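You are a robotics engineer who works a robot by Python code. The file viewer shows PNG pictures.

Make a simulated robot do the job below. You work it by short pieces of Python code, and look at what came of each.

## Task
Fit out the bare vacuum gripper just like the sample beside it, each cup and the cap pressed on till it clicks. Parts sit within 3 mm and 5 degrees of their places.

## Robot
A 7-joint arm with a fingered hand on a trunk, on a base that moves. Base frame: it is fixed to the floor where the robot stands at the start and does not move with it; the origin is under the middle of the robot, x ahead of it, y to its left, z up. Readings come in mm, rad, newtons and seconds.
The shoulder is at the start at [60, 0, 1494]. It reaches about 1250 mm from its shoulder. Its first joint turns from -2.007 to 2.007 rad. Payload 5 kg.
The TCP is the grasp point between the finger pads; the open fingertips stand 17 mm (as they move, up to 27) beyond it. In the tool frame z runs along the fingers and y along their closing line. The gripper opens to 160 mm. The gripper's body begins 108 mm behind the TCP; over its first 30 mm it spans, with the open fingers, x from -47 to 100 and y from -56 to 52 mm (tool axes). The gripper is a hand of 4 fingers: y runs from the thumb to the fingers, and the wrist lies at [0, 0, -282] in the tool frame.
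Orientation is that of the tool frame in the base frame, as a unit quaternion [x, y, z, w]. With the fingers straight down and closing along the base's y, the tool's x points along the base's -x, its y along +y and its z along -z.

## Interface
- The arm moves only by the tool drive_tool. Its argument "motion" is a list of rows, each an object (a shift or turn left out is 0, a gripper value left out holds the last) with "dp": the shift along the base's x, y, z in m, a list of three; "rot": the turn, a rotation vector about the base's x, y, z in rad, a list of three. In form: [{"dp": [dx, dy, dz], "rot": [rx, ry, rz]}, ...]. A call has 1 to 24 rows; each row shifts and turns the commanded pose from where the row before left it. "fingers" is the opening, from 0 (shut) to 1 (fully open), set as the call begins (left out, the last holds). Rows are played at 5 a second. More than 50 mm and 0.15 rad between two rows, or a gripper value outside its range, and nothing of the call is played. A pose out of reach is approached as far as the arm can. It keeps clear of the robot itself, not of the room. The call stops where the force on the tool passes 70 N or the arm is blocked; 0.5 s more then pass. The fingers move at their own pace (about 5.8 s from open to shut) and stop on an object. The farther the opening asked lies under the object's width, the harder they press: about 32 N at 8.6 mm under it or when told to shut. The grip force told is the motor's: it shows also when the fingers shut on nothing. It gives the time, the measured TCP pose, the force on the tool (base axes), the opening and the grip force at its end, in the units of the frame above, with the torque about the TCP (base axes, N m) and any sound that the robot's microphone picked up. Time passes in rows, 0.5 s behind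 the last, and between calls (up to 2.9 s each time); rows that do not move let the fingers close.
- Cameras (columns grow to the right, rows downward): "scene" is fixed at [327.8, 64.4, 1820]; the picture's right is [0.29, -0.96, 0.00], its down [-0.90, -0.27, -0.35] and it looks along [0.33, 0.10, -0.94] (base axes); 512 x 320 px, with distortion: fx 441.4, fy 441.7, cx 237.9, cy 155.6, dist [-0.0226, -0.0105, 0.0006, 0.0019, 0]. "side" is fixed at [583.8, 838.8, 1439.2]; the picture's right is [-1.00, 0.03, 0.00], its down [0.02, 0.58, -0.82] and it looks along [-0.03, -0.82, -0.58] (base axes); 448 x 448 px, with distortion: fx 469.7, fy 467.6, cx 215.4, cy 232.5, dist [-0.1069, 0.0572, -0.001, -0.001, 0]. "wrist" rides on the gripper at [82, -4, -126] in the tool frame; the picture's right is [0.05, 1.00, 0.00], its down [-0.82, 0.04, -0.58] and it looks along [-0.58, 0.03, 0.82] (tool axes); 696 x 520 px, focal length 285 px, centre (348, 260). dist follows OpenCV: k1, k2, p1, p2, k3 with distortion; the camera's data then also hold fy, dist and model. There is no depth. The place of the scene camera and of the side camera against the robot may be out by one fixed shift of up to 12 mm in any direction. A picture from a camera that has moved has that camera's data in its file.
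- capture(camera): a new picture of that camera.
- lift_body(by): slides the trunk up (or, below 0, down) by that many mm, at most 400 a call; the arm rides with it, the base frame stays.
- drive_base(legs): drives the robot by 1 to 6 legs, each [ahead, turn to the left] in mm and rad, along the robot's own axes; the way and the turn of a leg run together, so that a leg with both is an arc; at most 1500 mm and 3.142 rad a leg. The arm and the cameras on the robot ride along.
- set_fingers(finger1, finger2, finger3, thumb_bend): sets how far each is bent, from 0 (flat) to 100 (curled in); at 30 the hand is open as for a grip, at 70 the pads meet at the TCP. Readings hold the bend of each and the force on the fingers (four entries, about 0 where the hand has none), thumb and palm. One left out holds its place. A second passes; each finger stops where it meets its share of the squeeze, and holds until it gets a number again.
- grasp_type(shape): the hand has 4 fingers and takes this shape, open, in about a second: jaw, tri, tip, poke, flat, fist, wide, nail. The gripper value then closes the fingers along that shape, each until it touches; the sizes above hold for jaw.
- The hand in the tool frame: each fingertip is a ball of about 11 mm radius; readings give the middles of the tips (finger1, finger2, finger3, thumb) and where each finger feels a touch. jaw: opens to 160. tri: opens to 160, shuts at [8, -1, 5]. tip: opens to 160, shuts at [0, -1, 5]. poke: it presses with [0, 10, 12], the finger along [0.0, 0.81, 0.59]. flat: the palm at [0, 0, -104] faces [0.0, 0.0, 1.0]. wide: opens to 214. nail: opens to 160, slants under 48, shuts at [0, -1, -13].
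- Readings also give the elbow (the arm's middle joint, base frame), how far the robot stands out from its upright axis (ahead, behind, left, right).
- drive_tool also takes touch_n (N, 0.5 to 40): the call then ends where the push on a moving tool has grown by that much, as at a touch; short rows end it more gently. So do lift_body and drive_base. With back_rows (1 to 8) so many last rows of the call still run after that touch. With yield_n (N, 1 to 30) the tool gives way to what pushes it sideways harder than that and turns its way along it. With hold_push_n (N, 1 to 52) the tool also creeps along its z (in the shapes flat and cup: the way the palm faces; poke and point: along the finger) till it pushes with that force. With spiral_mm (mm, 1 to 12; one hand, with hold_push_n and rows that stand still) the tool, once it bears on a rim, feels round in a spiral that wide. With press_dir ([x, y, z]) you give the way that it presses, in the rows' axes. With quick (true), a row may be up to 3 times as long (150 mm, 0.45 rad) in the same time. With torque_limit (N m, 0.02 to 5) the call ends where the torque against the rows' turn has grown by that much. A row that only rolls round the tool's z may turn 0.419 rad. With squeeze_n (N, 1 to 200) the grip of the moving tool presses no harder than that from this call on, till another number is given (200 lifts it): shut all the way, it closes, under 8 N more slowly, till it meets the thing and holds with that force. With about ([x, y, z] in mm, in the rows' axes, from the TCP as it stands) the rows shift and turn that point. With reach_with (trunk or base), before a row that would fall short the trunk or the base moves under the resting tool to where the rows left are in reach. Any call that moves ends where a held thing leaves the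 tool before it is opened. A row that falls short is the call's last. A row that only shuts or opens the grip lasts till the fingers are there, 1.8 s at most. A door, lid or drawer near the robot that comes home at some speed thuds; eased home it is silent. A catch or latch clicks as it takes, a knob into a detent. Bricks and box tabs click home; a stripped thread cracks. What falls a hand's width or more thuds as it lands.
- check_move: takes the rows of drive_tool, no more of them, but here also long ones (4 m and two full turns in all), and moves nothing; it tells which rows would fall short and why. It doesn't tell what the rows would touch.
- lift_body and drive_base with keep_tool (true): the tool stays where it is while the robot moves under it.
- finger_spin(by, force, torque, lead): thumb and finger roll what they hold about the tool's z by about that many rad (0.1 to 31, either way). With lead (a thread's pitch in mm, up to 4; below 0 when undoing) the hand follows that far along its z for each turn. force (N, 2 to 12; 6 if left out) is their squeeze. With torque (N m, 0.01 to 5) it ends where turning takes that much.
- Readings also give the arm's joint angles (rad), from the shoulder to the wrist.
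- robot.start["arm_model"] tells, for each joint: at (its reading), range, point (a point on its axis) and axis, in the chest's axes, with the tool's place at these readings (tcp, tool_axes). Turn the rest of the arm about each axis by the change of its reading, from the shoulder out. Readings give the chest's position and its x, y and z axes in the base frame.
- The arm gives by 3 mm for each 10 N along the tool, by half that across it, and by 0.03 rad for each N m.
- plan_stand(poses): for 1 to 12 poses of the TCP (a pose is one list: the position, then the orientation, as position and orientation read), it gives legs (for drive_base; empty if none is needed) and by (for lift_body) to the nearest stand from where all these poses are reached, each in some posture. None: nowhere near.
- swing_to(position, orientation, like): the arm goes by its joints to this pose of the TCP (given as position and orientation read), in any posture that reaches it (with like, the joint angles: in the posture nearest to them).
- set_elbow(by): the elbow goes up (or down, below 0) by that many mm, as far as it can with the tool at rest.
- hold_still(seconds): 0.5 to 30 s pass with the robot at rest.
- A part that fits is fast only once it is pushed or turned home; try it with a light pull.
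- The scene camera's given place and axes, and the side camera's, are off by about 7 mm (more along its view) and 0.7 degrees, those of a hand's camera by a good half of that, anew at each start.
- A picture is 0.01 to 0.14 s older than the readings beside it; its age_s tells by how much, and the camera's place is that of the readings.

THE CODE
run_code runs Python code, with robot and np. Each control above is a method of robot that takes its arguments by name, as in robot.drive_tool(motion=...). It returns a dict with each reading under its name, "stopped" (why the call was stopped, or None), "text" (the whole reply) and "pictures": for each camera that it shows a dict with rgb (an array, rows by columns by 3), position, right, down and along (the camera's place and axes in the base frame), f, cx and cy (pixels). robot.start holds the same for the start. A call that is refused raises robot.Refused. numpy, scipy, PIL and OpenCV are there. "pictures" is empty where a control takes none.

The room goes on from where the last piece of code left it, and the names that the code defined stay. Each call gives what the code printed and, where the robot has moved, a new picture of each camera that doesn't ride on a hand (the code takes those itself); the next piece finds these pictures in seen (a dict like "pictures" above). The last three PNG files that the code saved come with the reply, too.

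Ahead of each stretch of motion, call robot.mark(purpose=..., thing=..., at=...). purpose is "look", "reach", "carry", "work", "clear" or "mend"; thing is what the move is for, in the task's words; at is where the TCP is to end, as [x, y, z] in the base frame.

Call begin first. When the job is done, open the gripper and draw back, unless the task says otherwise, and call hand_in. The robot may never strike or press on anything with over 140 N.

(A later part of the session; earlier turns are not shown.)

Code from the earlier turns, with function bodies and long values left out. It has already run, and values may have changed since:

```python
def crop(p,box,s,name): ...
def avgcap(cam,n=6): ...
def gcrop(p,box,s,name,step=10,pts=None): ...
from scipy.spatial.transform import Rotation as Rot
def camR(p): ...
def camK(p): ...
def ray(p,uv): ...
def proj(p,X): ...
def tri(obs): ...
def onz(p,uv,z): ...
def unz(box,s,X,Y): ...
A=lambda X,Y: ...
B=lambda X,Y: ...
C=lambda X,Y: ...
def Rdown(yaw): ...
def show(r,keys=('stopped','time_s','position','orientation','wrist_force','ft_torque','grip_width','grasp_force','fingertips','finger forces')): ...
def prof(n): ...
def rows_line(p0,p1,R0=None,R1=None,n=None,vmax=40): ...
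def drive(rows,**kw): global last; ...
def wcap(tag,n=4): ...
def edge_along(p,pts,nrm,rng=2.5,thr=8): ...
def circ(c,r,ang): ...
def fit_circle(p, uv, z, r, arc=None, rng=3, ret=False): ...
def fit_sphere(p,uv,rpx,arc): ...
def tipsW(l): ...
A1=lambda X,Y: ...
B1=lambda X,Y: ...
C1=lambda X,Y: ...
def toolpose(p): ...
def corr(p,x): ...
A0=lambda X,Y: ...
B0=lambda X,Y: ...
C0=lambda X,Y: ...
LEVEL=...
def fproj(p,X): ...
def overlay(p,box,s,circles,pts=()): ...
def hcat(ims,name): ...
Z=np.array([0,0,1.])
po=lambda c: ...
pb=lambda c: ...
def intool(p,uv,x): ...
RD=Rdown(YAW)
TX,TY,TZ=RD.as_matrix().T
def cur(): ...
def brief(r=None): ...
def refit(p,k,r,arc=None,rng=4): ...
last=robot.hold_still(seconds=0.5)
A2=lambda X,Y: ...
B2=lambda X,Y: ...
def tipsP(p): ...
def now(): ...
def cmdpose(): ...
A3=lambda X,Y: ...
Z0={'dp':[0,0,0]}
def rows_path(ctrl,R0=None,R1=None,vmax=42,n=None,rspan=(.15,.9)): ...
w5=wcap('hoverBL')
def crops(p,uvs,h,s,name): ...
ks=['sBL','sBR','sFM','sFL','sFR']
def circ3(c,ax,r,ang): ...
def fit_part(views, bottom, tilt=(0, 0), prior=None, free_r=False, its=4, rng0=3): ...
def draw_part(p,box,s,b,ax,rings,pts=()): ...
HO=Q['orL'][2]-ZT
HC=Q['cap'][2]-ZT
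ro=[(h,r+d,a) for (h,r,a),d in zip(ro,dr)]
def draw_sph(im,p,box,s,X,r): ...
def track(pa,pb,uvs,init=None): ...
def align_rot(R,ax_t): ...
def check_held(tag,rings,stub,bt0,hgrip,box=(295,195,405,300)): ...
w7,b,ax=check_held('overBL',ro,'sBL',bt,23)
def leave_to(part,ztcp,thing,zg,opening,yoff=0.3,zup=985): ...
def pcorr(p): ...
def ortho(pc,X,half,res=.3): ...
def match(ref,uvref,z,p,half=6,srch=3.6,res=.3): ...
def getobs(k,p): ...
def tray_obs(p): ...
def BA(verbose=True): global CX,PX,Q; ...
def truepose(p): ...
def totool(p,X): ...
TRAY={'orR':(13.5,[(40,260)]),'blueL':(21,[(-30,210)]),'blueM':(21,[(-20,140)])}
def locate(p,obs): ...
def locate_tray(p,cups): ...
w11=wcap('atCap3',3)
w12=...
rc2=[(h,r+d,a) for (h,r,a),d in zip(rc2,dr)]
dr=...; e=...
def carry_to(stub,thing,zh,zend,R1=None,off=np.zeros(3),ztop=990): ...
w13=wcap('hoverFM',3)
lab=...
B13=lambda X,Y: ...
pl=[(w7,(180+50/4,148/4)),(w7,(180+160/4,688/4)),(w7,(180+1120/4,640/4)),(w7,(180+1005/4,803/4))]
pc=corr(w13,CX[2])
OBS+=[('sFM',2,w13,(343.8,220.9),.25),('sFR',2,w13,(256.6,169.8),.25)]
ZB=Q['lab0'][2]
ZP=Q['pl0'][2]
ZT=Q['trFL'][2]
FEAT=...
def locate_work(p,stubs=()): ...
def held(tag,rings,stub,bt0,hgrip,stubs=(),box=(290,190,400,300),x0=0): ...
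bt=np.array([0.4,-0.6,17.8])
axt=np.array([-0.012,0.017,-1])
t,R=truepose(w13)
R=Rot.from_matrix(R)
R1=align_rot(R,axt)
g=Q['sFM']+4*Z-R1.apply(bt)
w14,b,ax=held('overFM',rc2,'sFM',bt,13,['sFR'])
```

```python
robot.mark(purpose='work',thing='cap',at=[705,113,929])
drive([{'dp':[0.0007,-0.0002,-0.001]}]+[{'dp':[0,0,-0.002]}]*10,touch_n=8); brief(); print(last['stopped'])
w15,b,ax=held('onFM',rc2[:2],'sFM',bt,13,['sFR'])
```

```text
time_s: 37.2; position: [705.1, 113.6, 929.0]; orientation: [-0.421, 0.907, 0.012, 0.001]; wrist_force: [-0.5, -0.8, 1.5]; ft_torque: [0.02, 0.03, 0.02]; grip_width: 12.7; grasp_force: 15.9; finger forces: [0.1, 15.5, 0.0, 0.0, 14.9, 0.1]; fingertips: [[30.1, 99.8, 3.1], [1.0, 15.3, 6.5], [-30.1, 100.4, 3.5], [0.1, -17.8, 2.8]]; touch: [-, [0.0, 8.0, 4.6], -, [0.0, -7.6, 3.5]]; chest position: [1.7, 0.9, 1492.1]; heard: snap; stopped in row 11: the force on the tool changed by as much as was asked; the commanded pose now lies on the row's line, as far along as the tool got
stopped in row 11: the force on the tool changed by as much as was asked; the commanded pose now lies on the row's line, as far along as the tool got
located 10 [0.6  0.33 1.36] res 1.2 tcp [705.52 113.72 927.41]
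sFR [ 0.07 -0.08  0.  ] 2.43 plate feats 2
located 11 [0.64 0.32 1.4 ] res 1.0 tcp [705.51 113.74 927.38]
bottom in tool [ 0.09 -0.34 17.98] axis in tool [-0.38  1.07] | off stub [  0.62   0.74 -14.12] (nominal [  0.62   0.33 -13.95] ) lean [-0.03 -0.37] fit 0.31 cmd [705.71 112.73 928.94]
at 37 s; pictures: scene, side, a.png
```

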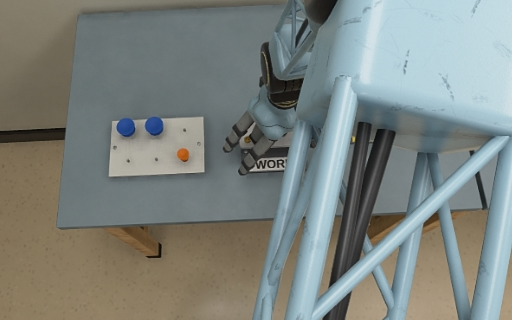

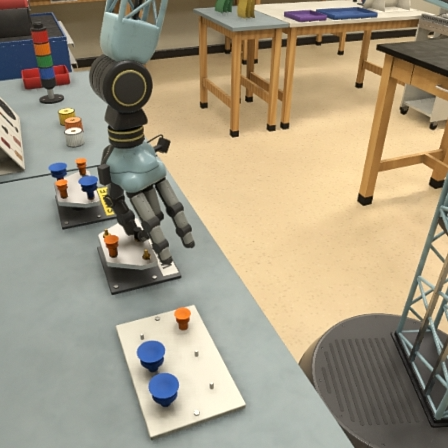

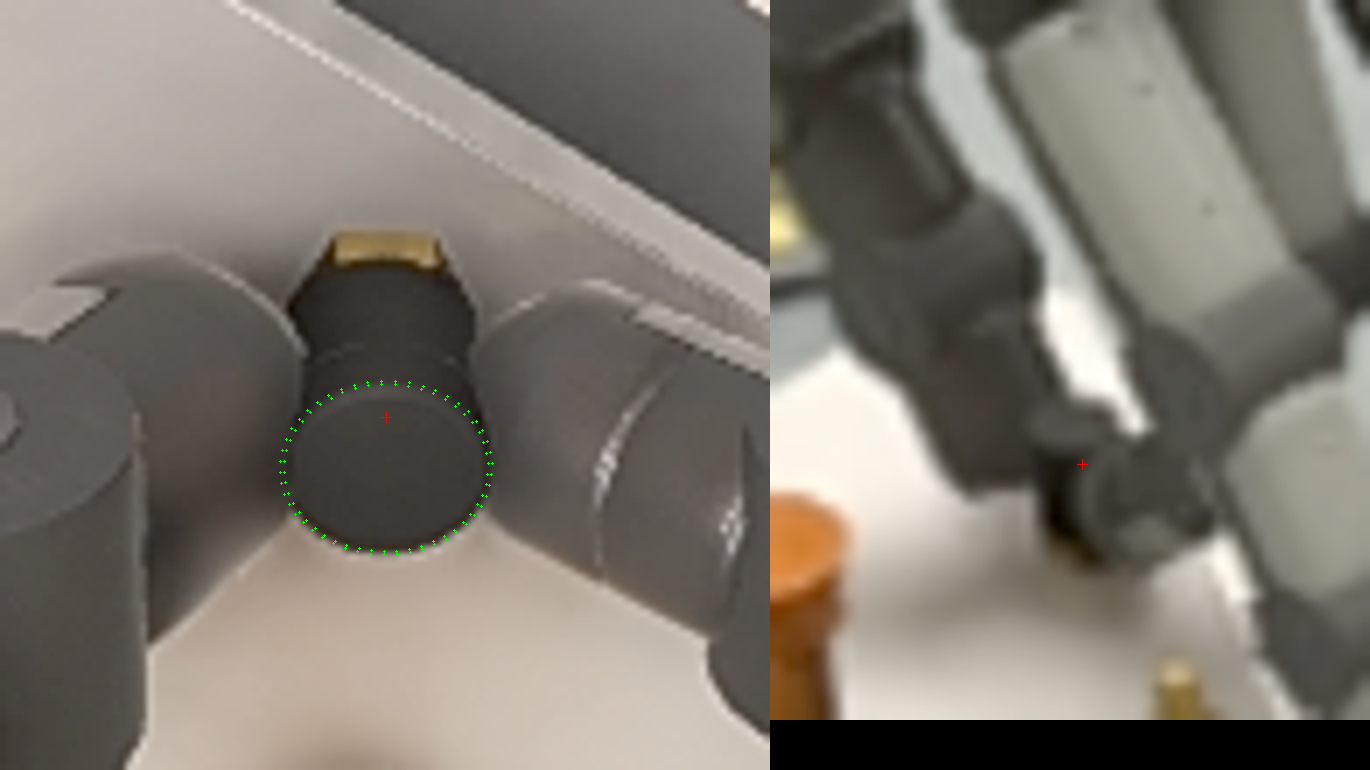

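```python
def pull_test(n=4):
    f=last['wrist_force'][2]; z0=last['position'][2]; up=(f+n)/1.75
    drive([{'dp':[0,0,up/3000]}]*3,touch_n=max(f,0)+7); brief()
    return last['wrist_force'][2]<-2 and last['position'][2]-z0<1.8
ok=pull_test(); print(ok)
if ok:
    robot.mark(purpose='clear',thing='cap',at=[705,113,965])
    drive([Z0],fingers=28/160); brief()
    leave_to('orR',916,'orange cup',888,36,yoff=0.3,zup=975)
    w16=wcap('overOrR',3); locate_tray(w16,['blueM']); print(cmdpose())
    pc=pcorr(w16); c,rr,uv,e=fit_circle(pc,proj(pc,Q['orR'])[0],Q['orR'][2],13.4,[(-30,210)],4); print(c,Q['orR'],rr,totool(w16,c))
    overlay(pc,(100,60,560,400),3,po(Q['orR'])+pb(Q['blueM'])).save('a.png')
```

```text
time_s: 38.1; position: [705.7, 114.6, 930.5]; orientation: [-0.423, 0.906, 0.012, 0.001]; wrist_force: [-0.5, 0.3, -7.0]; ft_torque: [-0.03, -0.02, 0.07]; grip_width: 11.8; grasp_force: 15.9; finger forces: [0.1, 13.8, 0.1, 0.1, 13.4, 0.0]; fingertips: [[30.1, 99.8, 3.1], [1.0, 15.3, 6.5], [-30.1, 100.4, 3.5], [0.7, -17.2, 4.4]]; touch: [-, [0.8, 8.6, 4.4], -, [1.4, -7.2, 4.2]]; chest position: [0.7, 0.8, 1492.5]
True
time_s: 40.6; position: [706.3, 113.9, 929.3]; orientation: [-0.422, 0.906, 0.012, 0.001]; wrist_force: [0.7, -0.4, -1.1]; mean force: [-0.02, -0.43, -0.44]; ft_torque: [-0.01, 0.01, -0.04]; grip_width: 30.0; grasp_force: 0.0; finger forces: [0.1, 0.0, 0.1, 0.1, 0.0, 0.0]; fingertips: [[29.9, 119.8, -9.8], [-0.3, 26.0, 5.4], [-29.4, 119.6, -10.7], [0.1, -27.5, 3.8]]; chest position: [0.3, 0.8, 1492.6]
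time_s: 43.5; position: [617.9, 299.8, 915.8]; orientation: [-0.425, 0.905, 0.001, -0.003]; wrist_force: [0.7, 0.6, 0.0]; ft_torque: [0.04, -0.02, -0.02]; grip_width: 37.5; grasp_force: 0.1; finger forces: [0.0, 0.1, 0.0, 0.1, 0.0, 0.0]; fingertips: [[30.0, 119.1, -10.6], [-0.1, 29.1, 6.2], [-29.2, 119.3, -10.6], [0.0, -31.2, 3.9]]; chest position: [0.2, 0.9, 1492.6]
located 2 [-2.16  0.03 -0.9 ] res 0.7 tcp [617.93 299.74 915.31]
[618.3  299.91 915.47]
[618.06 299.12 891.56] [617.91 299.52 891.56] 13.4685326805 [ 0.29 -0.53 23.75]
at 44 s; pictures: scene, side, a.png
```

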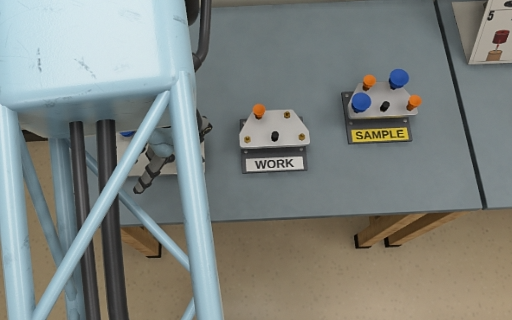

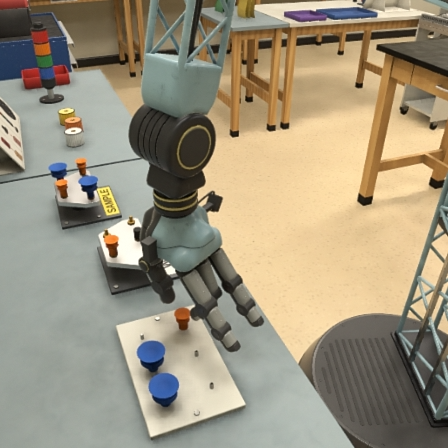

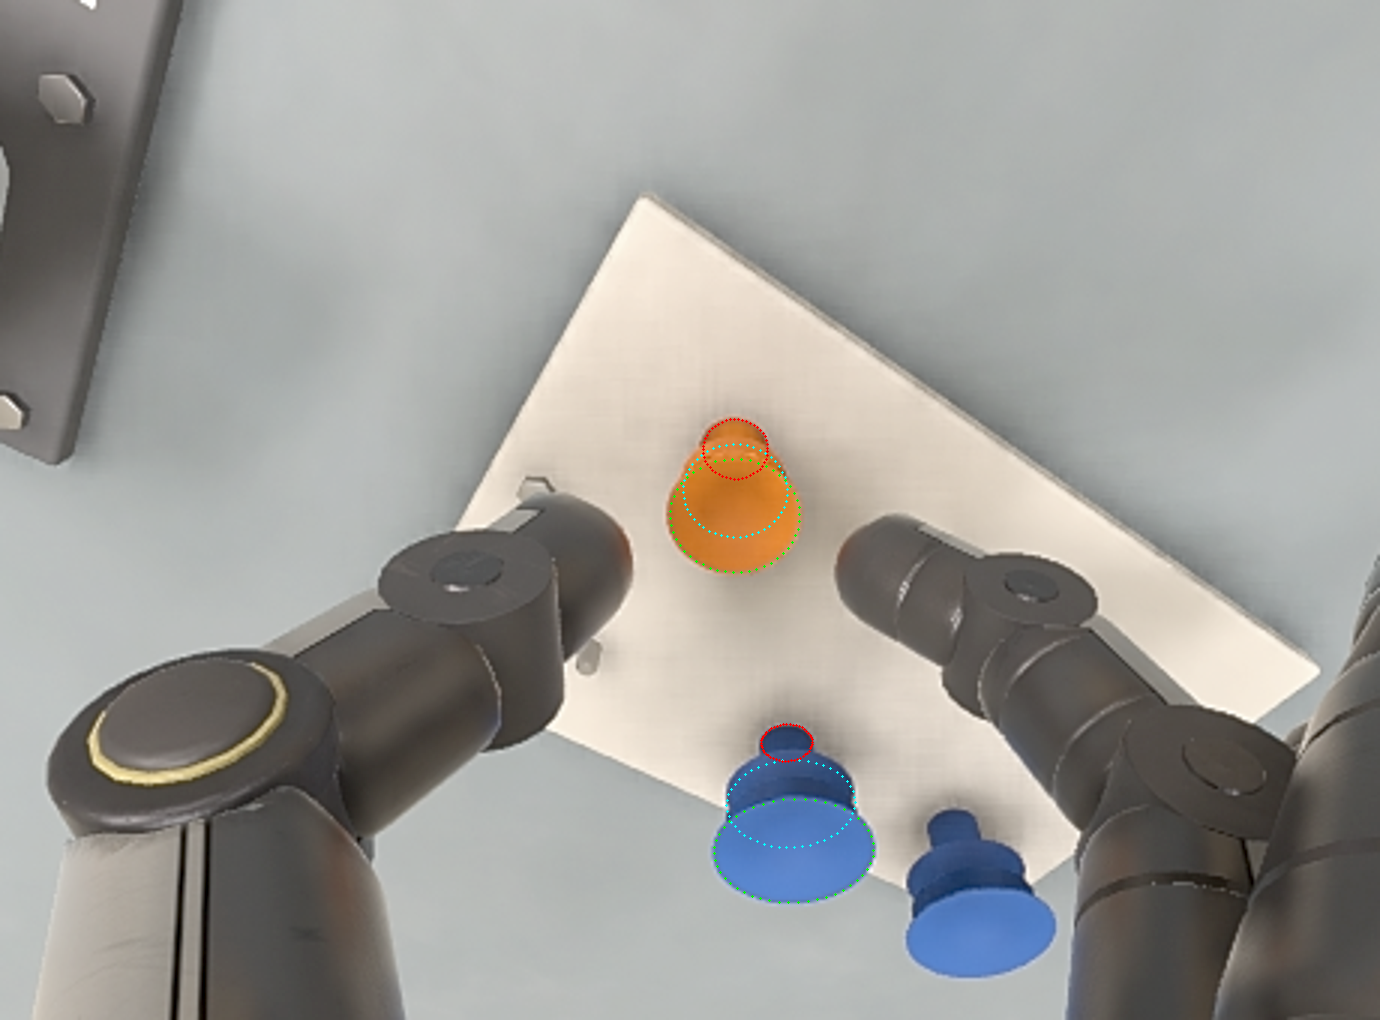

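```python
TRAY['orR']=(13.45,[(-30,210)]); TRAY['blueM']=(21,[(-30,210)])
drive(rows_line([0,0,0],[-0.1,-0.3,-27.6],n=6),touch_n=5,fingers=33/160); brief()
w17=wcap('atOrR',3); locate_tray(w17,['orR','blueM','blueL']); d=totool(w17,Q['orR']-8*Z); print(d)
def grip(d,sq,y0=-0.3):
    s=d[0]*TX+(d[1]-y0)*TY
    rows=[{'dp':(s/1000).tolist()},Z0,Z0,Z0,Z0] if np.linalg.norm(s)>.7 else [Z0]
    drive(rows,fingers=0,squeeze_n=sq); brief()
assert np.linalg.norm(d[:2])<2.5
grip(d,17)
w18=wcap('heldOrR',3); locate_tray(w18,['blueM','blueL']); t,R=truepose(w18)
b,ax,dr,sd,e=fit_part([(pcorr(w18),ro,.3)],Q['orR']-(HO-1.5)*Z,prior=lambda b,a:totool(w18,b+23*a)[0]/.3); print(b,totool(w18,b),np.degrees(R.T@ax),e)
draw_part(pcorr(w18),(280,190,410,300),8,b,ax,ro).save('a.png')
```

```text
time_s: 45.4; position: [618.0, 299.5, 886.3]; orientation: [-0.424, 0.905, 0.0, -0.003]; wrist_force: [1.0, 0.0, 0.8]; ft_torque: [-0.06, 0.02, -0.02]; grip_width: 32.3; grasp_force: 0.0; finger forces: [0.0, 0.0, 0.1, 0.0, 0.0, 0.0]; fingertips: [[29.9, 121.1, -11.1], [0.0, 27.8, 5.3], [-29.7, 120.8, -11.0], [-0.2, -29.6, 3.3]]; chest position: [0.5, 1.0, 1492.6]
located 4 [-0.42  0.25  0.3 ] res 1.8 tcp [617.2  299.86 886.86]
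[-0.22 -0.77  3.31]
time_s: 46.9; position: [618.1, 299.6, 886.6]; orientation: [-0.424, 0.905, 0.001, -0.003]; wrist_force: [0.0, 0.1, -0.3]; mean force: [0.04, 0.12, 0.1]; ft_torque: [0.0, 0.0, -0.02]; grip_width: 19.4; grasp_force: 16.7; finger forces: [0.0, 14.4, 0.0, 0.0, 14.4, 0.0]; fingertips: [[30.2, 110.7, -3.1], [-0.4, 19.9, 6.0], [-30.7, 110.9, -3.3], [-0.6, -20.1, 3.9]]; touch: [-, [-0.5, 12.0, 4.9], -, [1.0, -10.4, 3.6]]; chest position: [0.3, 1.0, 1492.6]
located 2 [-0.7   0.22  0.44] res 0.6 tcp [617.53 299.8  886.99]
[618.1  299.47 860.65] [-0.2  -0.68 26.34] [  0.71   3.82 -57.16] 0.3598494454732758
at 47 s; pictures: scene, side, a.png
```

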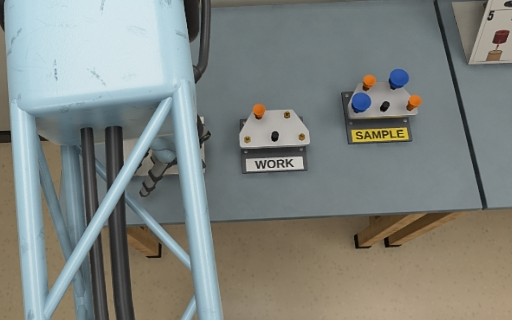

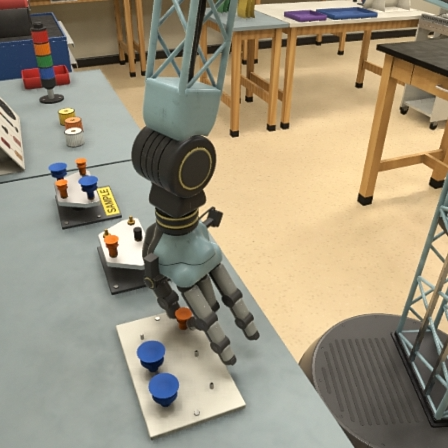

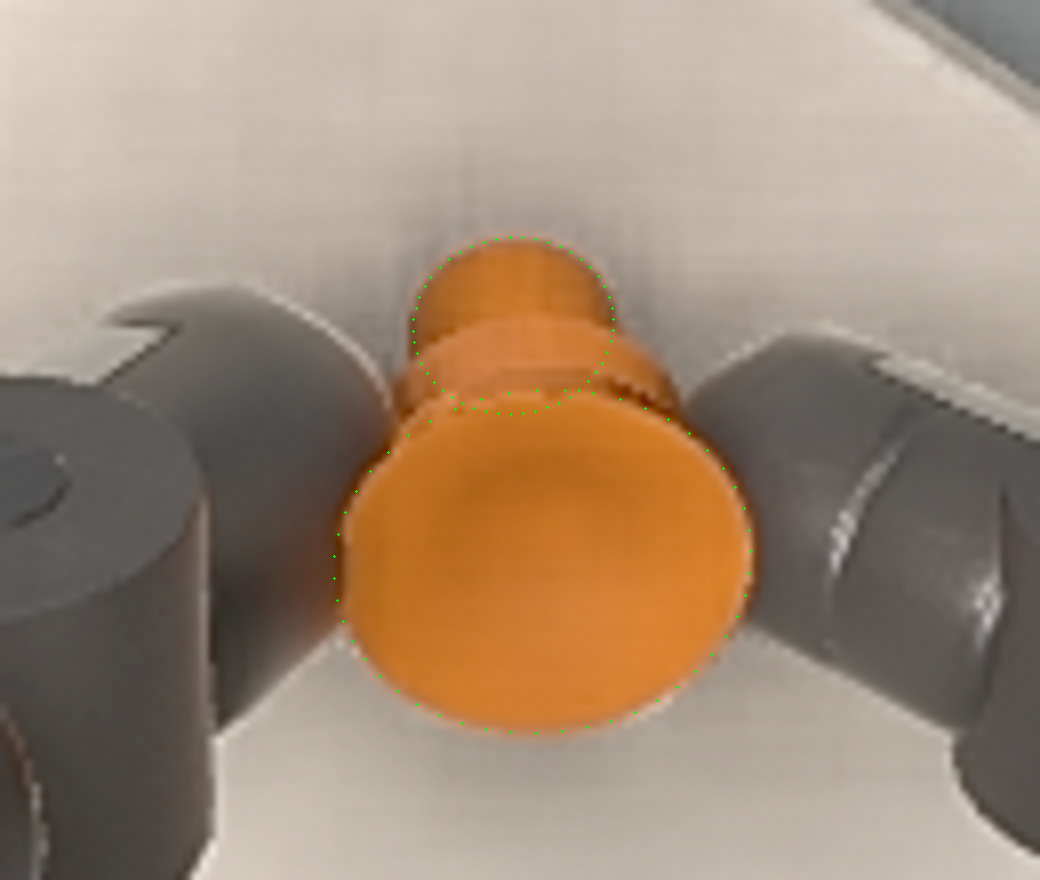

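```python
bt=np.array([-0.2,-0.65,26.5]); axt=np.array([0.008,0.066,-1])
def carry2(stub,thing,gap=8,ztop=990):
    a=cmdpose(); R=now()[1]; R1=align_rot(RD,axt); g=Q[stub]+gap*Z-R1.apply(bt)
    robot.mark(purpose='carry',thing=thing,at=[round(g[0]),round(g[1]),round(g[2]-gap)])
    drive(rows_path([a,a+[0,0,30],np.r_[a[:2],ztop],np.r_[g[:2],ztop+5],g+[0,0,12],g],R,R1,vmax=38,rspan=(.15,.85))); brief()
carry2('sFR','orange cup',gap=9)
w19,b,ax=held('overFR',ro,'sFR',bt,23)
```

```text
time_s: 50.4; position: [725.9, 57.1, 958.7]; orientation: [-0.423, 0.906, 0.026, -0.018]; wrist_force: [-0.2, 0.3, -0.3]; ft_torque: [-0.01, -0.01, -0.02]; grip_width: 19.4; grasp_force: 17.1; finger forces: [0.0, 14.6, 0.0, 0.0, 14.6, 0.0]; fingertips: [[29.7, 107.5, -0.9], [-0.4, 19.9, 6.0], [-30.2, 99.5, 3.9], [-0.6, -20.1, 3.9]]; touch: [-, [-0.3, 11.6, 4.9], -, [0.4, -11.2, 3.7]]; chest position: [0.5, 0.9, 1492.7]
located 8 [ 1.14  0.1  -0.71] res 0.7 tcp [724.47  57.79 958.82]
plate feats 0
bottom in tool [-0.07 -0.73 26.2 ] axis in tool [0.57 3.87] | off stub [-1.26  1.53  9.08] (nominal [-1.25  1.69  8.79] ) lean [-0.24  0.19] fit 0.36 cmd [725.73  56.47 960.25]
at 50 s; pictures: scene, side, a.png
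```

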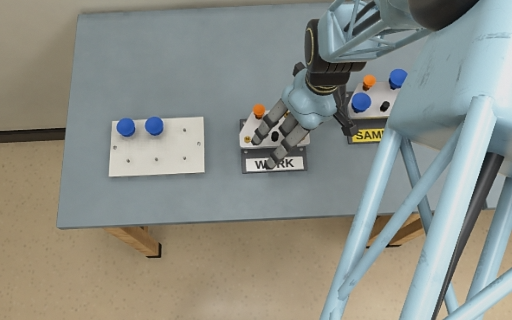

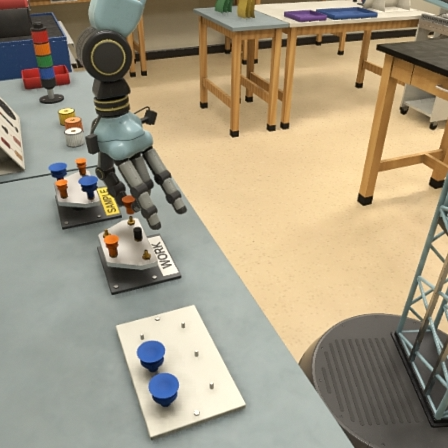

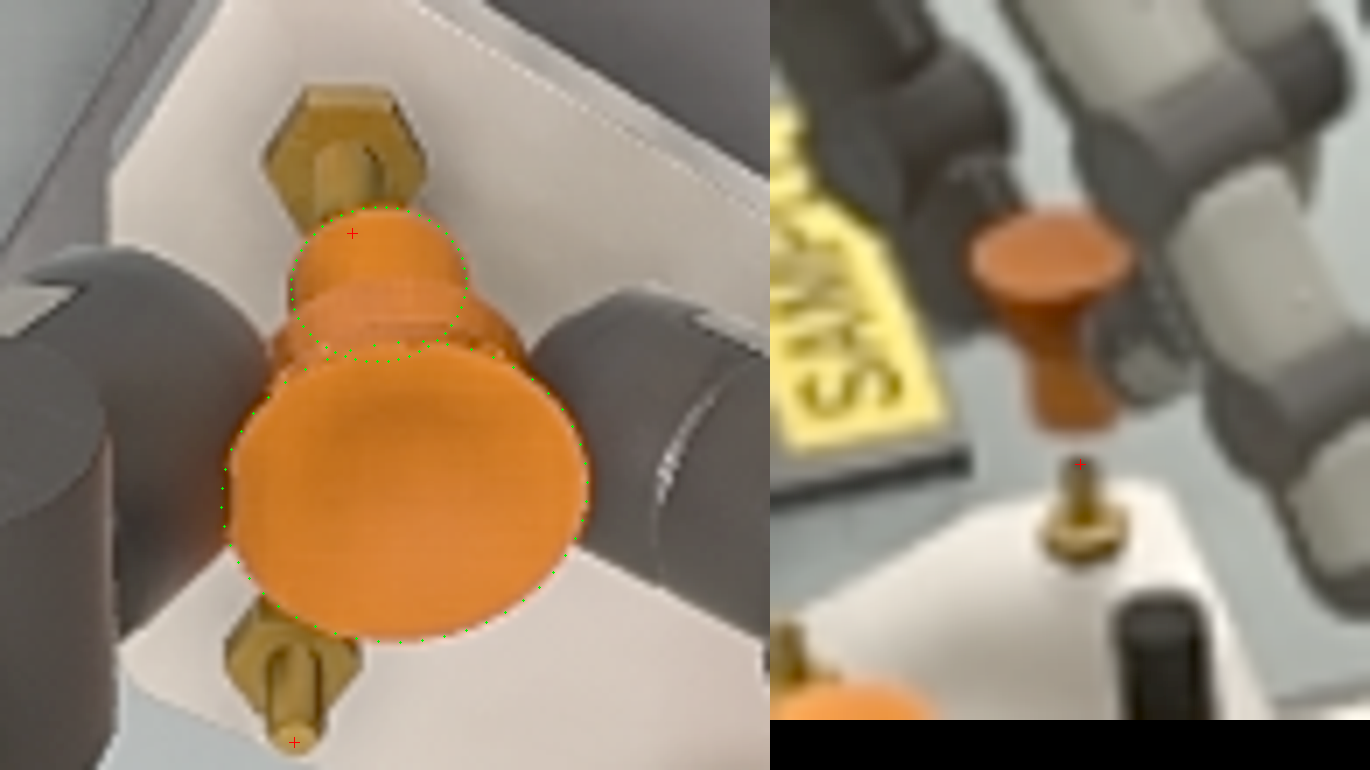

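```python
drive(rows_line([0,0,0],[0.7,-1.3,-6],n=3),touch_n=4); brief()
w20,b,ax=held('overFR2',ro,'sFR',bt,23)
def press(stub,thing,b,force=9):
    d=b-Q[stub]; t=cmdpose()
    robot.mark(purpose='work',thing=thing,at=[round(t[0]),round(t[1]),round(t[2]-d[2]-14)])
    n=int(np.ceil((d[2]+21)/2))
    drive([{'dp':[-d[0]*.0008,-d[1]*.0008,-0.001]}]+[{'dp':[0,0,-0.002]}]*n,touch_n=force); brief()
if np.linalg.norm((b-Q['sFR'])[:2])<1.6:
    press('sFR','orange cup',b)
    w21,b,ax=held('onFR',ro[:1],'sFR',bt,23)
```

```text
time_s: 51.4; position: [726.1, 54.7, 953.5]; orientation: [-0.422, 0.906, 0.026, -0.017]; wrist_force: [0.5, -0.8, -0.6]; ft_torque: [0.03, 0.0, 0.01]; grip_width: 19.4; grasp_force: 16.5; finger forces: [0.0, 14.5, 0.0, 0.1, 14.4, 0.0]; fingertips: [[29.7, 107.5, -0.9], [-0.4, 19.9, 6.0], [-30.2, 99.5, 3.9], [-0.6, -20.1, 3.9]]; touch: [-, [0.2, 11.7, 4.2], -, [0.9, -10.2, 4.3]]; chest position: [0.3, 0.6, 1492.7]
located 8 [-0.28 -0.22  0.56] res 0.8 tcp [726.01  56.3  952.4 ]
plate feats 0
bottom in tool [-0.08 -0.73 26.25] axis in tool [0.52 3.9 ] | off stub [0.32 0.06 2.62] (nominal [0.33 0.21 2.37] ) lean [-0.32  0.21] fit 0.35 cmd [726.42  55.14 954.29]
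time_s: 54.3; position: [725.5, 55.4, 938.1]; orientation: [-0.422, 0.906, 0.026, -0.017]; wrist_force: [-2.2, 0.8, 2.3]; ft_torque: [0.02, -0.01, -0.03]; grip_width: 19.4; grasp_force: 16.7; finger forces: [0.0, 16.6, 0.1, 0.1, 15.7, 0.0]; fingertips: [[29.7, 107.5, -0.9], [0.4, 20.7, 4.6], [-30.2, 99.5, 3.9], [0.0, -20.3, 3.0]]; touch: [-, [0.8, 12.4, 5.0], -, [-0.4, -9.8, 4.8]]; chest position: [0.3, -0.6, 1493.3]; heard: snap; stopped in row 12: the force on the tool changed by as much as was asked; the commanded pose now lies on the row's line, as far along as the tool got
located 8 [-1.12 -0.84  0.71] res 0.9 tcp [726.01  55.87 936.68]
plate feats 0
bottom in tool [-0.49 -0.17 26.26] axis in tool [1.25 3.21] | off stub [  0.15   0.36 -13.07] (nominal [  0.32  -0.17 -13.34] ) lean [-0.24 -0.89] fit 0.34 cmd [726.73  55.33 937.71]
at 54 s; pictures: scene, side, a.png
```

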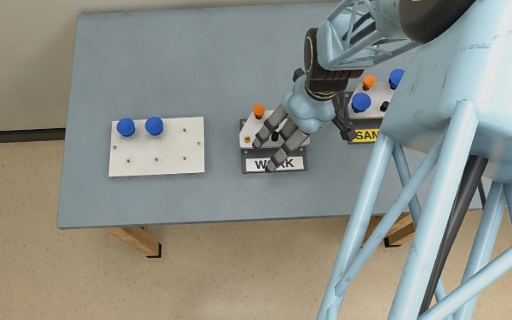

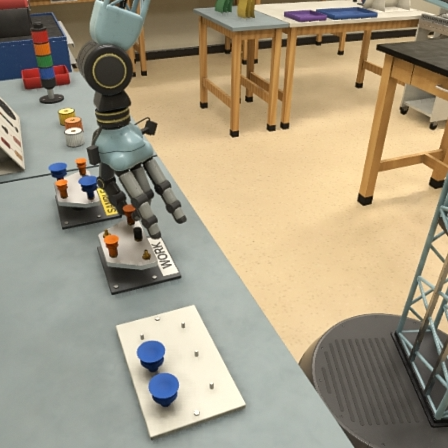

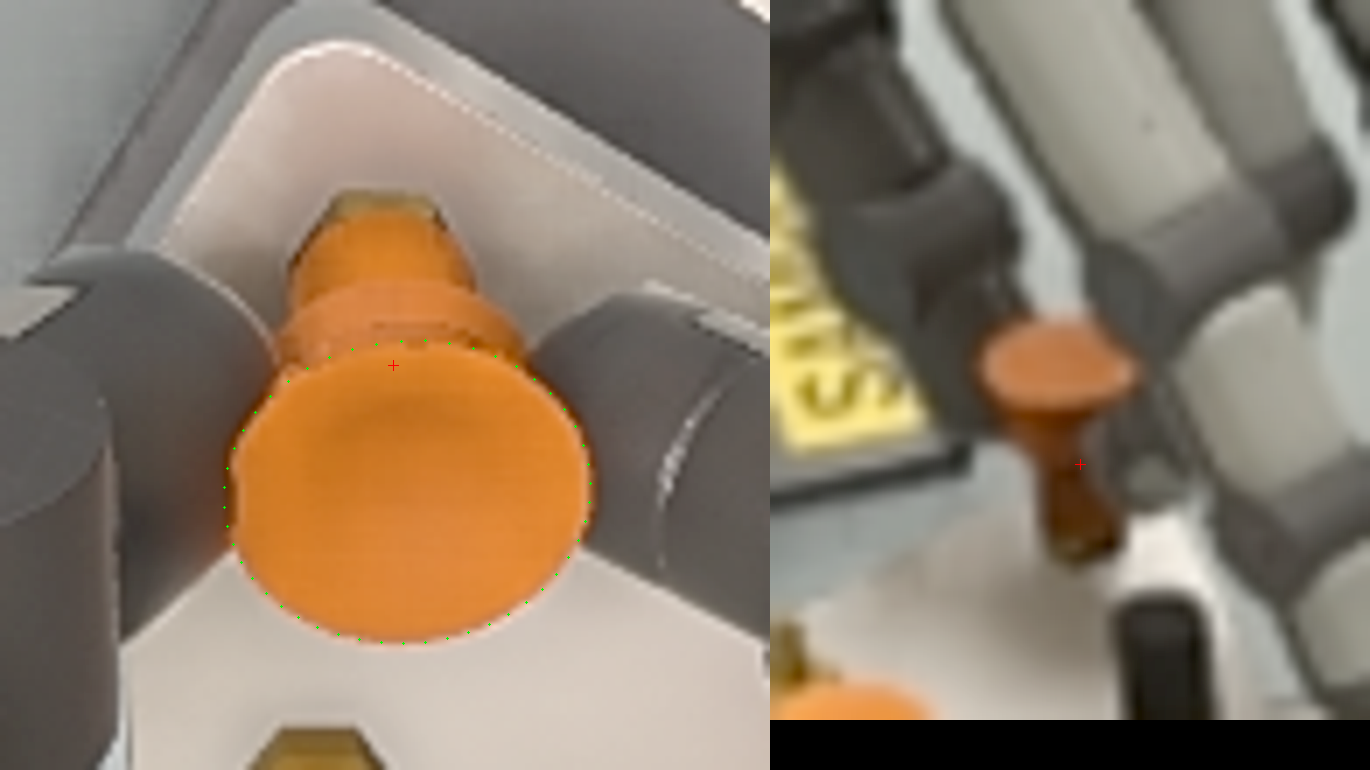

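```python
def setyaw(d):
    global RD,TX,TY,TZ
    RD=Rdown(np.radians(d)); TX,TY,TZ=RD.as_matrix().T
ok=pull_test(3.5); print(ok)
if ok:
    robot.mark(purpose='clear',thing='orange cup',at=[726,56,975])
    drive([Z0],fingers=35/160); brief()
    setyaw(65)
    leave_to('blueM',925,'blue cup',892,52,yoff=0.4,zup=985)
    w22=wcap('overBlueM',3); locate_tray(w22,['blueM']); print(cmdpose())
    pc=pcorr(w22); c,rr,uv,e=fit_circle(pc,proj(pc,Q['blueM'])[0],Q['blueM'][2],21,[(-30,210)],4); print(c,Q['blueM'],rr,totool(w22,c))
    overlay(pc,(100,20,560,360),3,pb(Q['blueL'])+pb(Q['blueM']),[Q[k] for k in('pinFM','scrL','scrR','trFL','trBL','trBR','pinBR')]).save('a.png')
```

```text
time_s: 55.1; position: [726.1, 55.3, 938.3]; orientation: [-0.422, 0.906, 0.026, -0.018]; wrist_force: [-1.7, -0.6, -4.5]; ft_torque: [0.02, 0.02, 0.03]; grip_width: 19.2; grasp_force: 17.3; finger forces: [0.0, 15.2, 0.0, 0.0, 13.9, 0.0]; fingertips: [[29.7, 107.5, -0.9], [-0.2, 20.0, 6.4], [-30.2, 99.5, 3.9], [-0.7, -20.3, 3.7]]; touch: [-, [-0.3, 12.0, 5.1], -, [-0.2, -9.4, 3.6]]; chest position: [0.7, -0.6, 1493.2]
True
time_s: 57.2; position: [726.2, 55.5, 938.1]; orientation: [-0.422, 0.906, 0.026, -0.017]; wrist_force: [-0.3, -0.1, -0.3]; mean force: [-0.44, -0.5, 0.1]; ft_torque: [0.02, 0.02, -0.02]; grip_width: 36.0; grasp_force: 0.0; finger forces: [0.1, 0.0, 0.0, 0.0, 0.0, 0.1]; fingertips: [[29.8, 122.8, -13.7], [0.1, 27.9, 6.0], [-29.8, 120.9, -12.0], [0.5, -30.0, 4.3]]; chest position: [0.6, -0.6, 1493.4]
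time_s: 61.1; position: [662.3, 384.7, 925.8]; orientation: [-0.538, 0.843, -0.002, 0.0]; wrist_force: [-0.7, 0.0, -0.3]; ft_torque: [-0.01, 0.02, 0.01]; grip_width: 52.2; grasp_force: 0.1; finger forces: [0.0, 0.0, 0.1, 0.1, 0.0, 0.0]; fingertips: [[29.8, 124.0, -14.8], [0.0, 36.2, 5.9], [-30.1, 123.8, -13.7], [0.2, -39.0, 4.1]]; chest position: [0.7, 0.5, 1491.5]
located 3 [-0.51 -0.2   0.58] res 2.4 tcp [661.28 385.26 924.28]
[661.8  383.92 925.33]
[662.16 384.32 899.26] [662.45 384.07 899.26] 21.012627476376796 [ 0.41 -1.13 25.02]
at 61 s; pictures: scene, side, a.png
```

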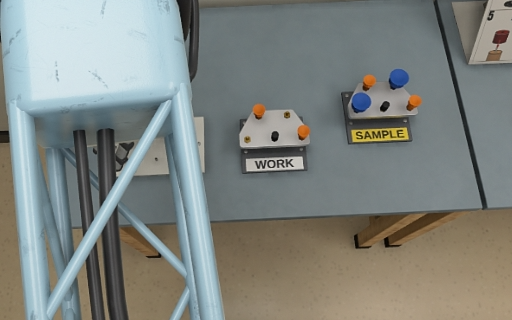

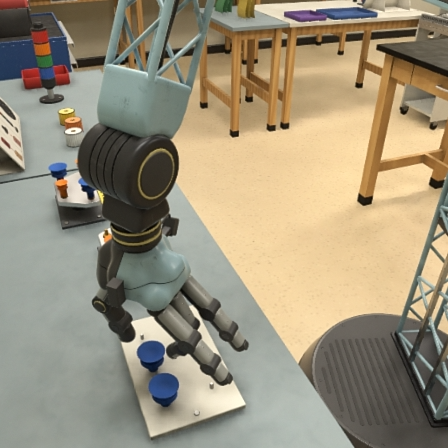

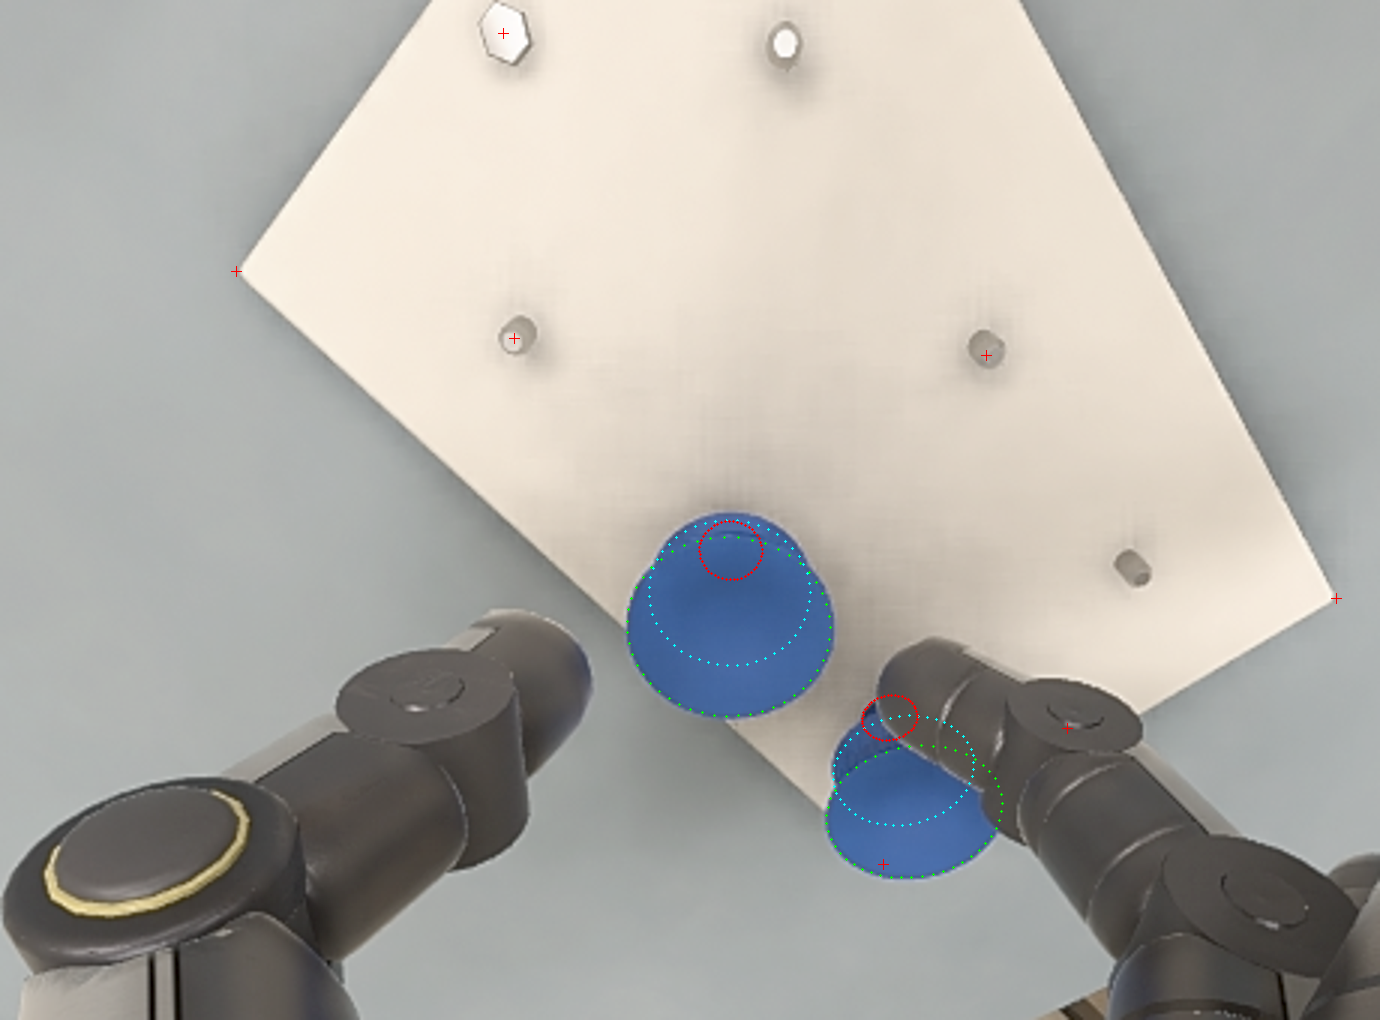

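```python
drive(rows_line([0,0,0],np.array([0,0,-32.5])+0.2*TX-1.2*TY,n=7),touch_n=5); brief()
w23=wcap('atBlueM',3); locate_tray(w23,['blueM']); d=totool(w23,Q['blueM']-12*Z); print(d,cmdpose())
HB=Q['blueM'][2]-ZT
rb=[(HB,21,[(20,160),(-50,-15),(195,230)]),(HB,21,[(240,300)]),(21.5,17.8,[(215,325)])]
b,ax,dr,sd,e=fit_part([(pcorr(w23),rb,.3)],Q['blueM']-HB*Z,prior=lambda b,a:np.r_[(b[2]-ZT)/.001,a[:2]/1e-5],free_r=True,rng0=2); print(b,dr,e,totool(w23,b))
rb=[(h,r+d_,a) for (h,r,a),d_ in zip(rb,dr)]
draw_part(pcorr(w23),(260,180,440,320),7,b,ax,rb,list(tipsP(w23))).save('a.png')
```

```text
time_s: 63.2; position: [663.1, 383.1, 891.9]; orientation: [-0.538, 0.843, -0.002, 0.0]; wrist_force: [0.3, -0.2, 0.1]; ft_torque: [0.01, -0.01, 0.0]; grip_width: 52.2; grasp_force: 0.1; finger forces: [0.1, 0.0, 0.0, 0.0, 0.1, 0.0]; fingertips: [[29.8, 124.0, -14.8], [0.0, 36.2, 5.9], [-30.1, 123.8, -13.7], [0.2, -39.0, 4.1]]; chest position: [0.5, 0.9, 1491.5]
located 3 [-0.38 -0.47  0.43] res 1.9 tcp [662.01 383.66 891.83]
[-0.58 -0.22  4.57] [662.8  383.42 893.33]
[662.23 384.18 858.85] [0.18 0.16 0.18] 0.3457180184389126 [-0.67  0.06 32.98]
at 63 s; pictures: scene, side, a.png
```

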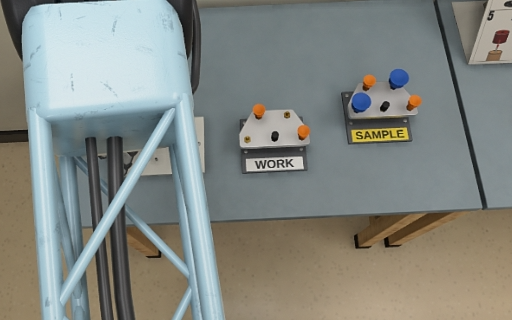

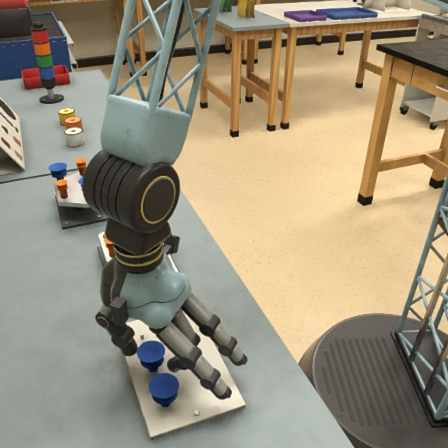

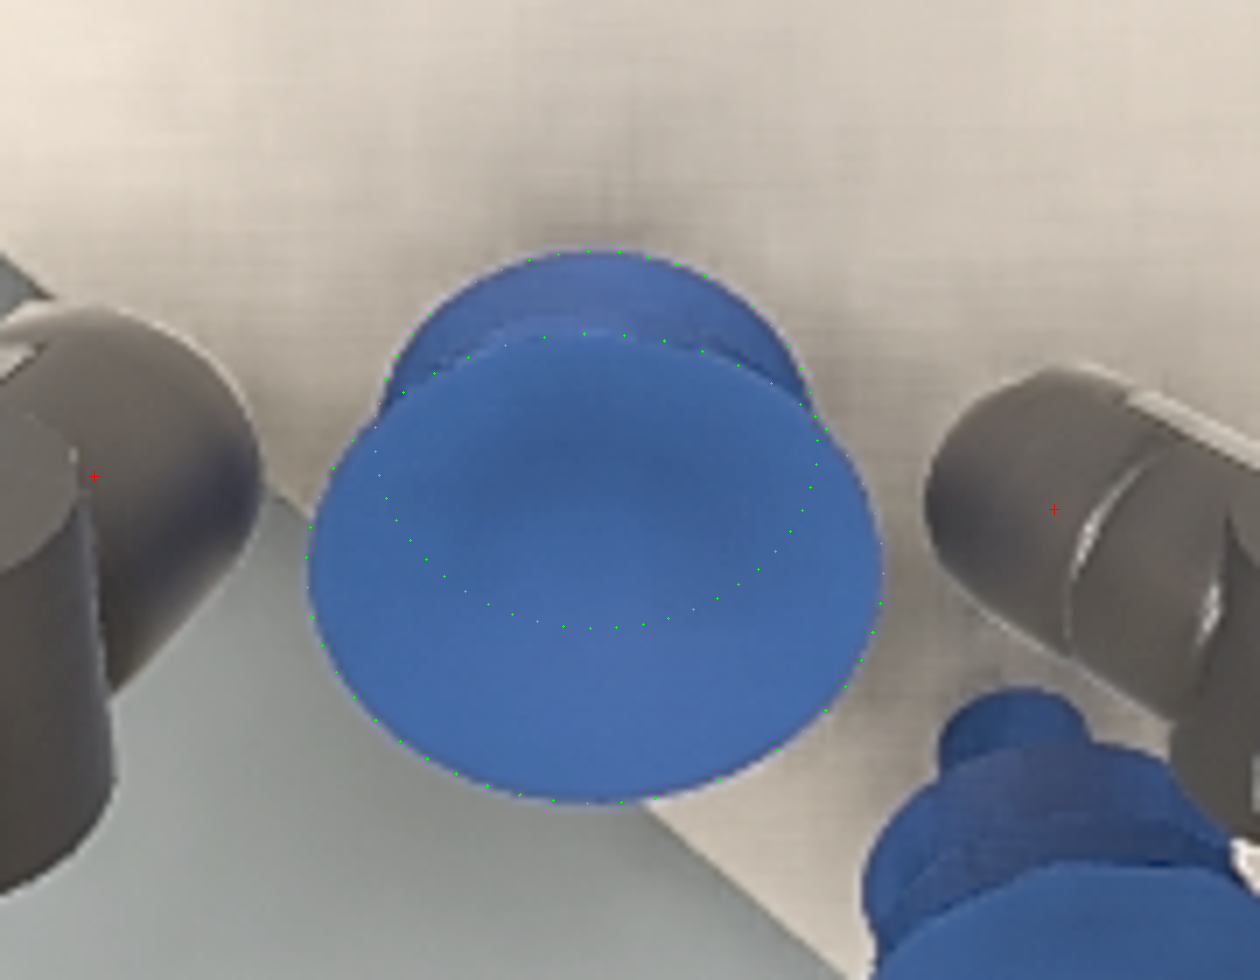

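```python
sdA=avgcap('side',4)
drive([Z0],fingers=0,squeeze_n=18); brief()
w24=wcap('heldBlueM',3); locate_tray(w24,[]); t,R=truepose(w24); sdB=avgcap('side',4)
for pr in(None,lambda b,a:(totool(w24,b+28*a)[0]+.6)/.15):
    b,ax,dr,sd,e=fit_part([(pcorr(w24),rb,.3)],Q['blueM']-(HB-1.)*Z,prior=pr); print(b,totool(w24,b),totool(w24,b+28*ax),np.degrees(R.T@ax),sd,e)
hcat([draw_part(pcorr(w24),(285,195,405,310),7,b,ax,rb),overlay(sdA,(130,330,172,380),10,[]),overlay(sdB,(130,330,172,380),10,[])],'a.png')
```

```text
time_s: 64.9; position: [663.1, 382.9, 892.0]; orientation: [-0.538, 0.843, -0.002, 0.0]; wrist_force: [-0.2, -1.0, 0.4]; mean force: [0.07, -0.1, 0.17]; ft_torque: [-0.01, -0.01, 0.02]; grip_width: 31.2; grasp_force: 18.1; finger forces: [0.1, 16.4, 0.1, 0.0, 16.7, 0.0]; fingertips: [[29.5, 112.7, -4.6], [0.6, 25.6, 6.9], [-30.8, 112.9, -4.9], [0.0, -27.2, 4.2]]; touch: [-, [-1.3, 18.2, 5.2], -, [0.1, -18.7, 3.9]]; chest position: [0.5, 0.7, 1491.5]
located 1 [-0.1   0.14 -0.  ] res 0.0 tcp [662.14 383.74 892.65]
[662.69 384.31 860.32] [-0.84 -0.21 32.33] [-0.8   0.2   4.33] [  0.07   0.83 -57.29] [0.17 0.22 0.17 0.   0.  ] 0.38871452283666397
[662.65 384.23 860.42] [-0.75 -0.21 32.23] [-0.74  0.2   4.23] [  0.03   0.84 -57.29] [0.17 0.2  0.16 0.   0.  ] 0.3421919052484001
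at 65 s; pictures: scene, side, a.png
```

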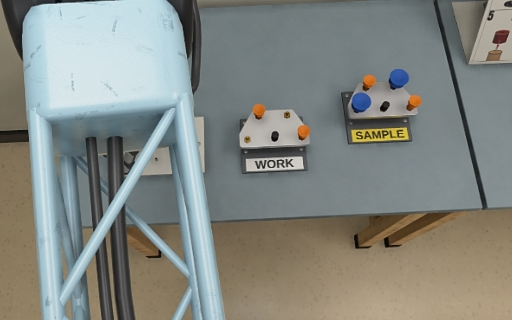

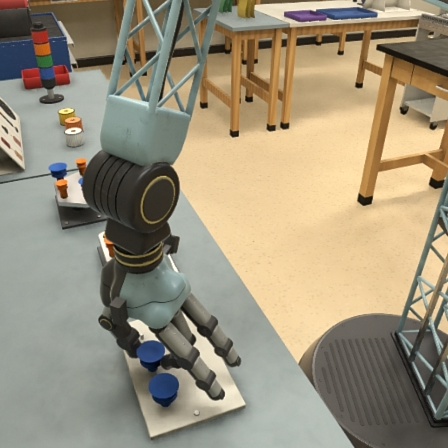

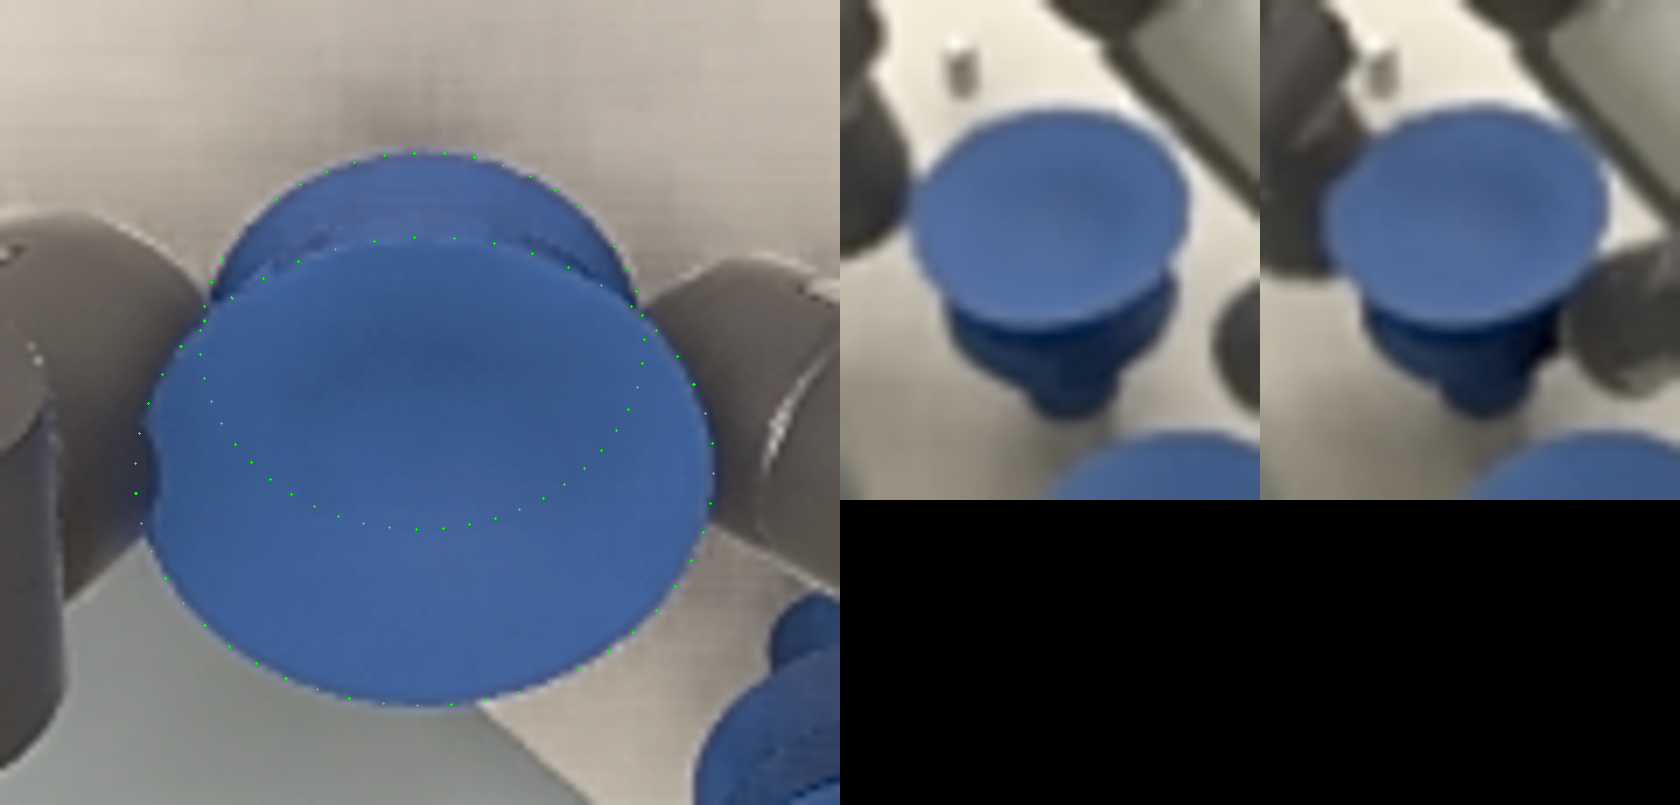

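```python
bt=np.array([-0.75,-0.2,32.3]); axt=np.array([0.001,0.0145,-1]); setyaw(50)
carry2('sBR','blue cup',gap=7,ztop=1000)
w25,b,ax=held('overBR',rb,'sBR',bt,28,['sFM'],x0=-.7)
overlay(pcorr(w25),(150,0,600,330),3,[(Q['sFR']+19.5*Z,13.4,'lime'),(Q['sFM']+7*Z,7.7,'lime')],[Q[k] for k in Q if k[0] in 'swpl']).save('b.png')
```

```text
time_s: 69.0; position: [766.8, 98.9, 962.8]; orientation: [-0.422, 0.907, 0.006, -0.005]; wrist_force: [0.9, 0.0, -0.4]; ft_torque: [0.04, -0.01, 0.0]; grip_width: 31.2; grasp_force: 17.8; finger forces: [0.0, 16.5, 0.0, 0.1, 16.8, 0.0]; fingertips: [[29.6, 98.3, 4.4], [0.6, 25.6, 6.9], [-30.1, 98.5, 3.4], [0.0, -27.2, 4.2]]; touch: [-, [-0.5, 17.7, 5.6], -, [0.1, -17.9, 3.8]]; chest position: [0.5, 1.1, 1493.3]
located 8 [-0.47 -0.03  0.71] res 0.8 tcp [766.27 100.21 961.21]
Traceback (most recent call last):
  File "code32", line 19, in held
    w=wcap(tag,3); locate_work(w,stubs); t,R=truepose(w); pc=pcorr(w)
                   ~~~~~~~~~~~^^^^^^^^^
  File "code32", line 14, in locate_work
    c,rr,uv,e=fit_circle(pc,proj(pc,Q[k])[0],Q[k][2],2.2,None,1.2)
              ~~~~~~~~~~^^^^^^^^^^^^^^^^^^^^^^^^^^^^^^^^^^^^^^^^^^
  File "code6", line 22, in fit_circle
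    f=least_squares(lambda x:np.linalg.norm(X[:,:2]-x[:2],axis=1)-x[2],[c[0],c[1],r],loss='cauchy',f_scale=.2)
  File "code6", line 22, in <lambda>
    f=least_squares(lambda x:np.linalg.norm(X[:,:2]-x[:2],axis=1)-x[2],[c[0],c[1],r],loss='cauchy',f_scale=.2)
                                            ~^^^^^^
IndexError: too many indices for array: array is 1-dimensional, but 2 were indexed
at 69 s; pictures: scene, side
```

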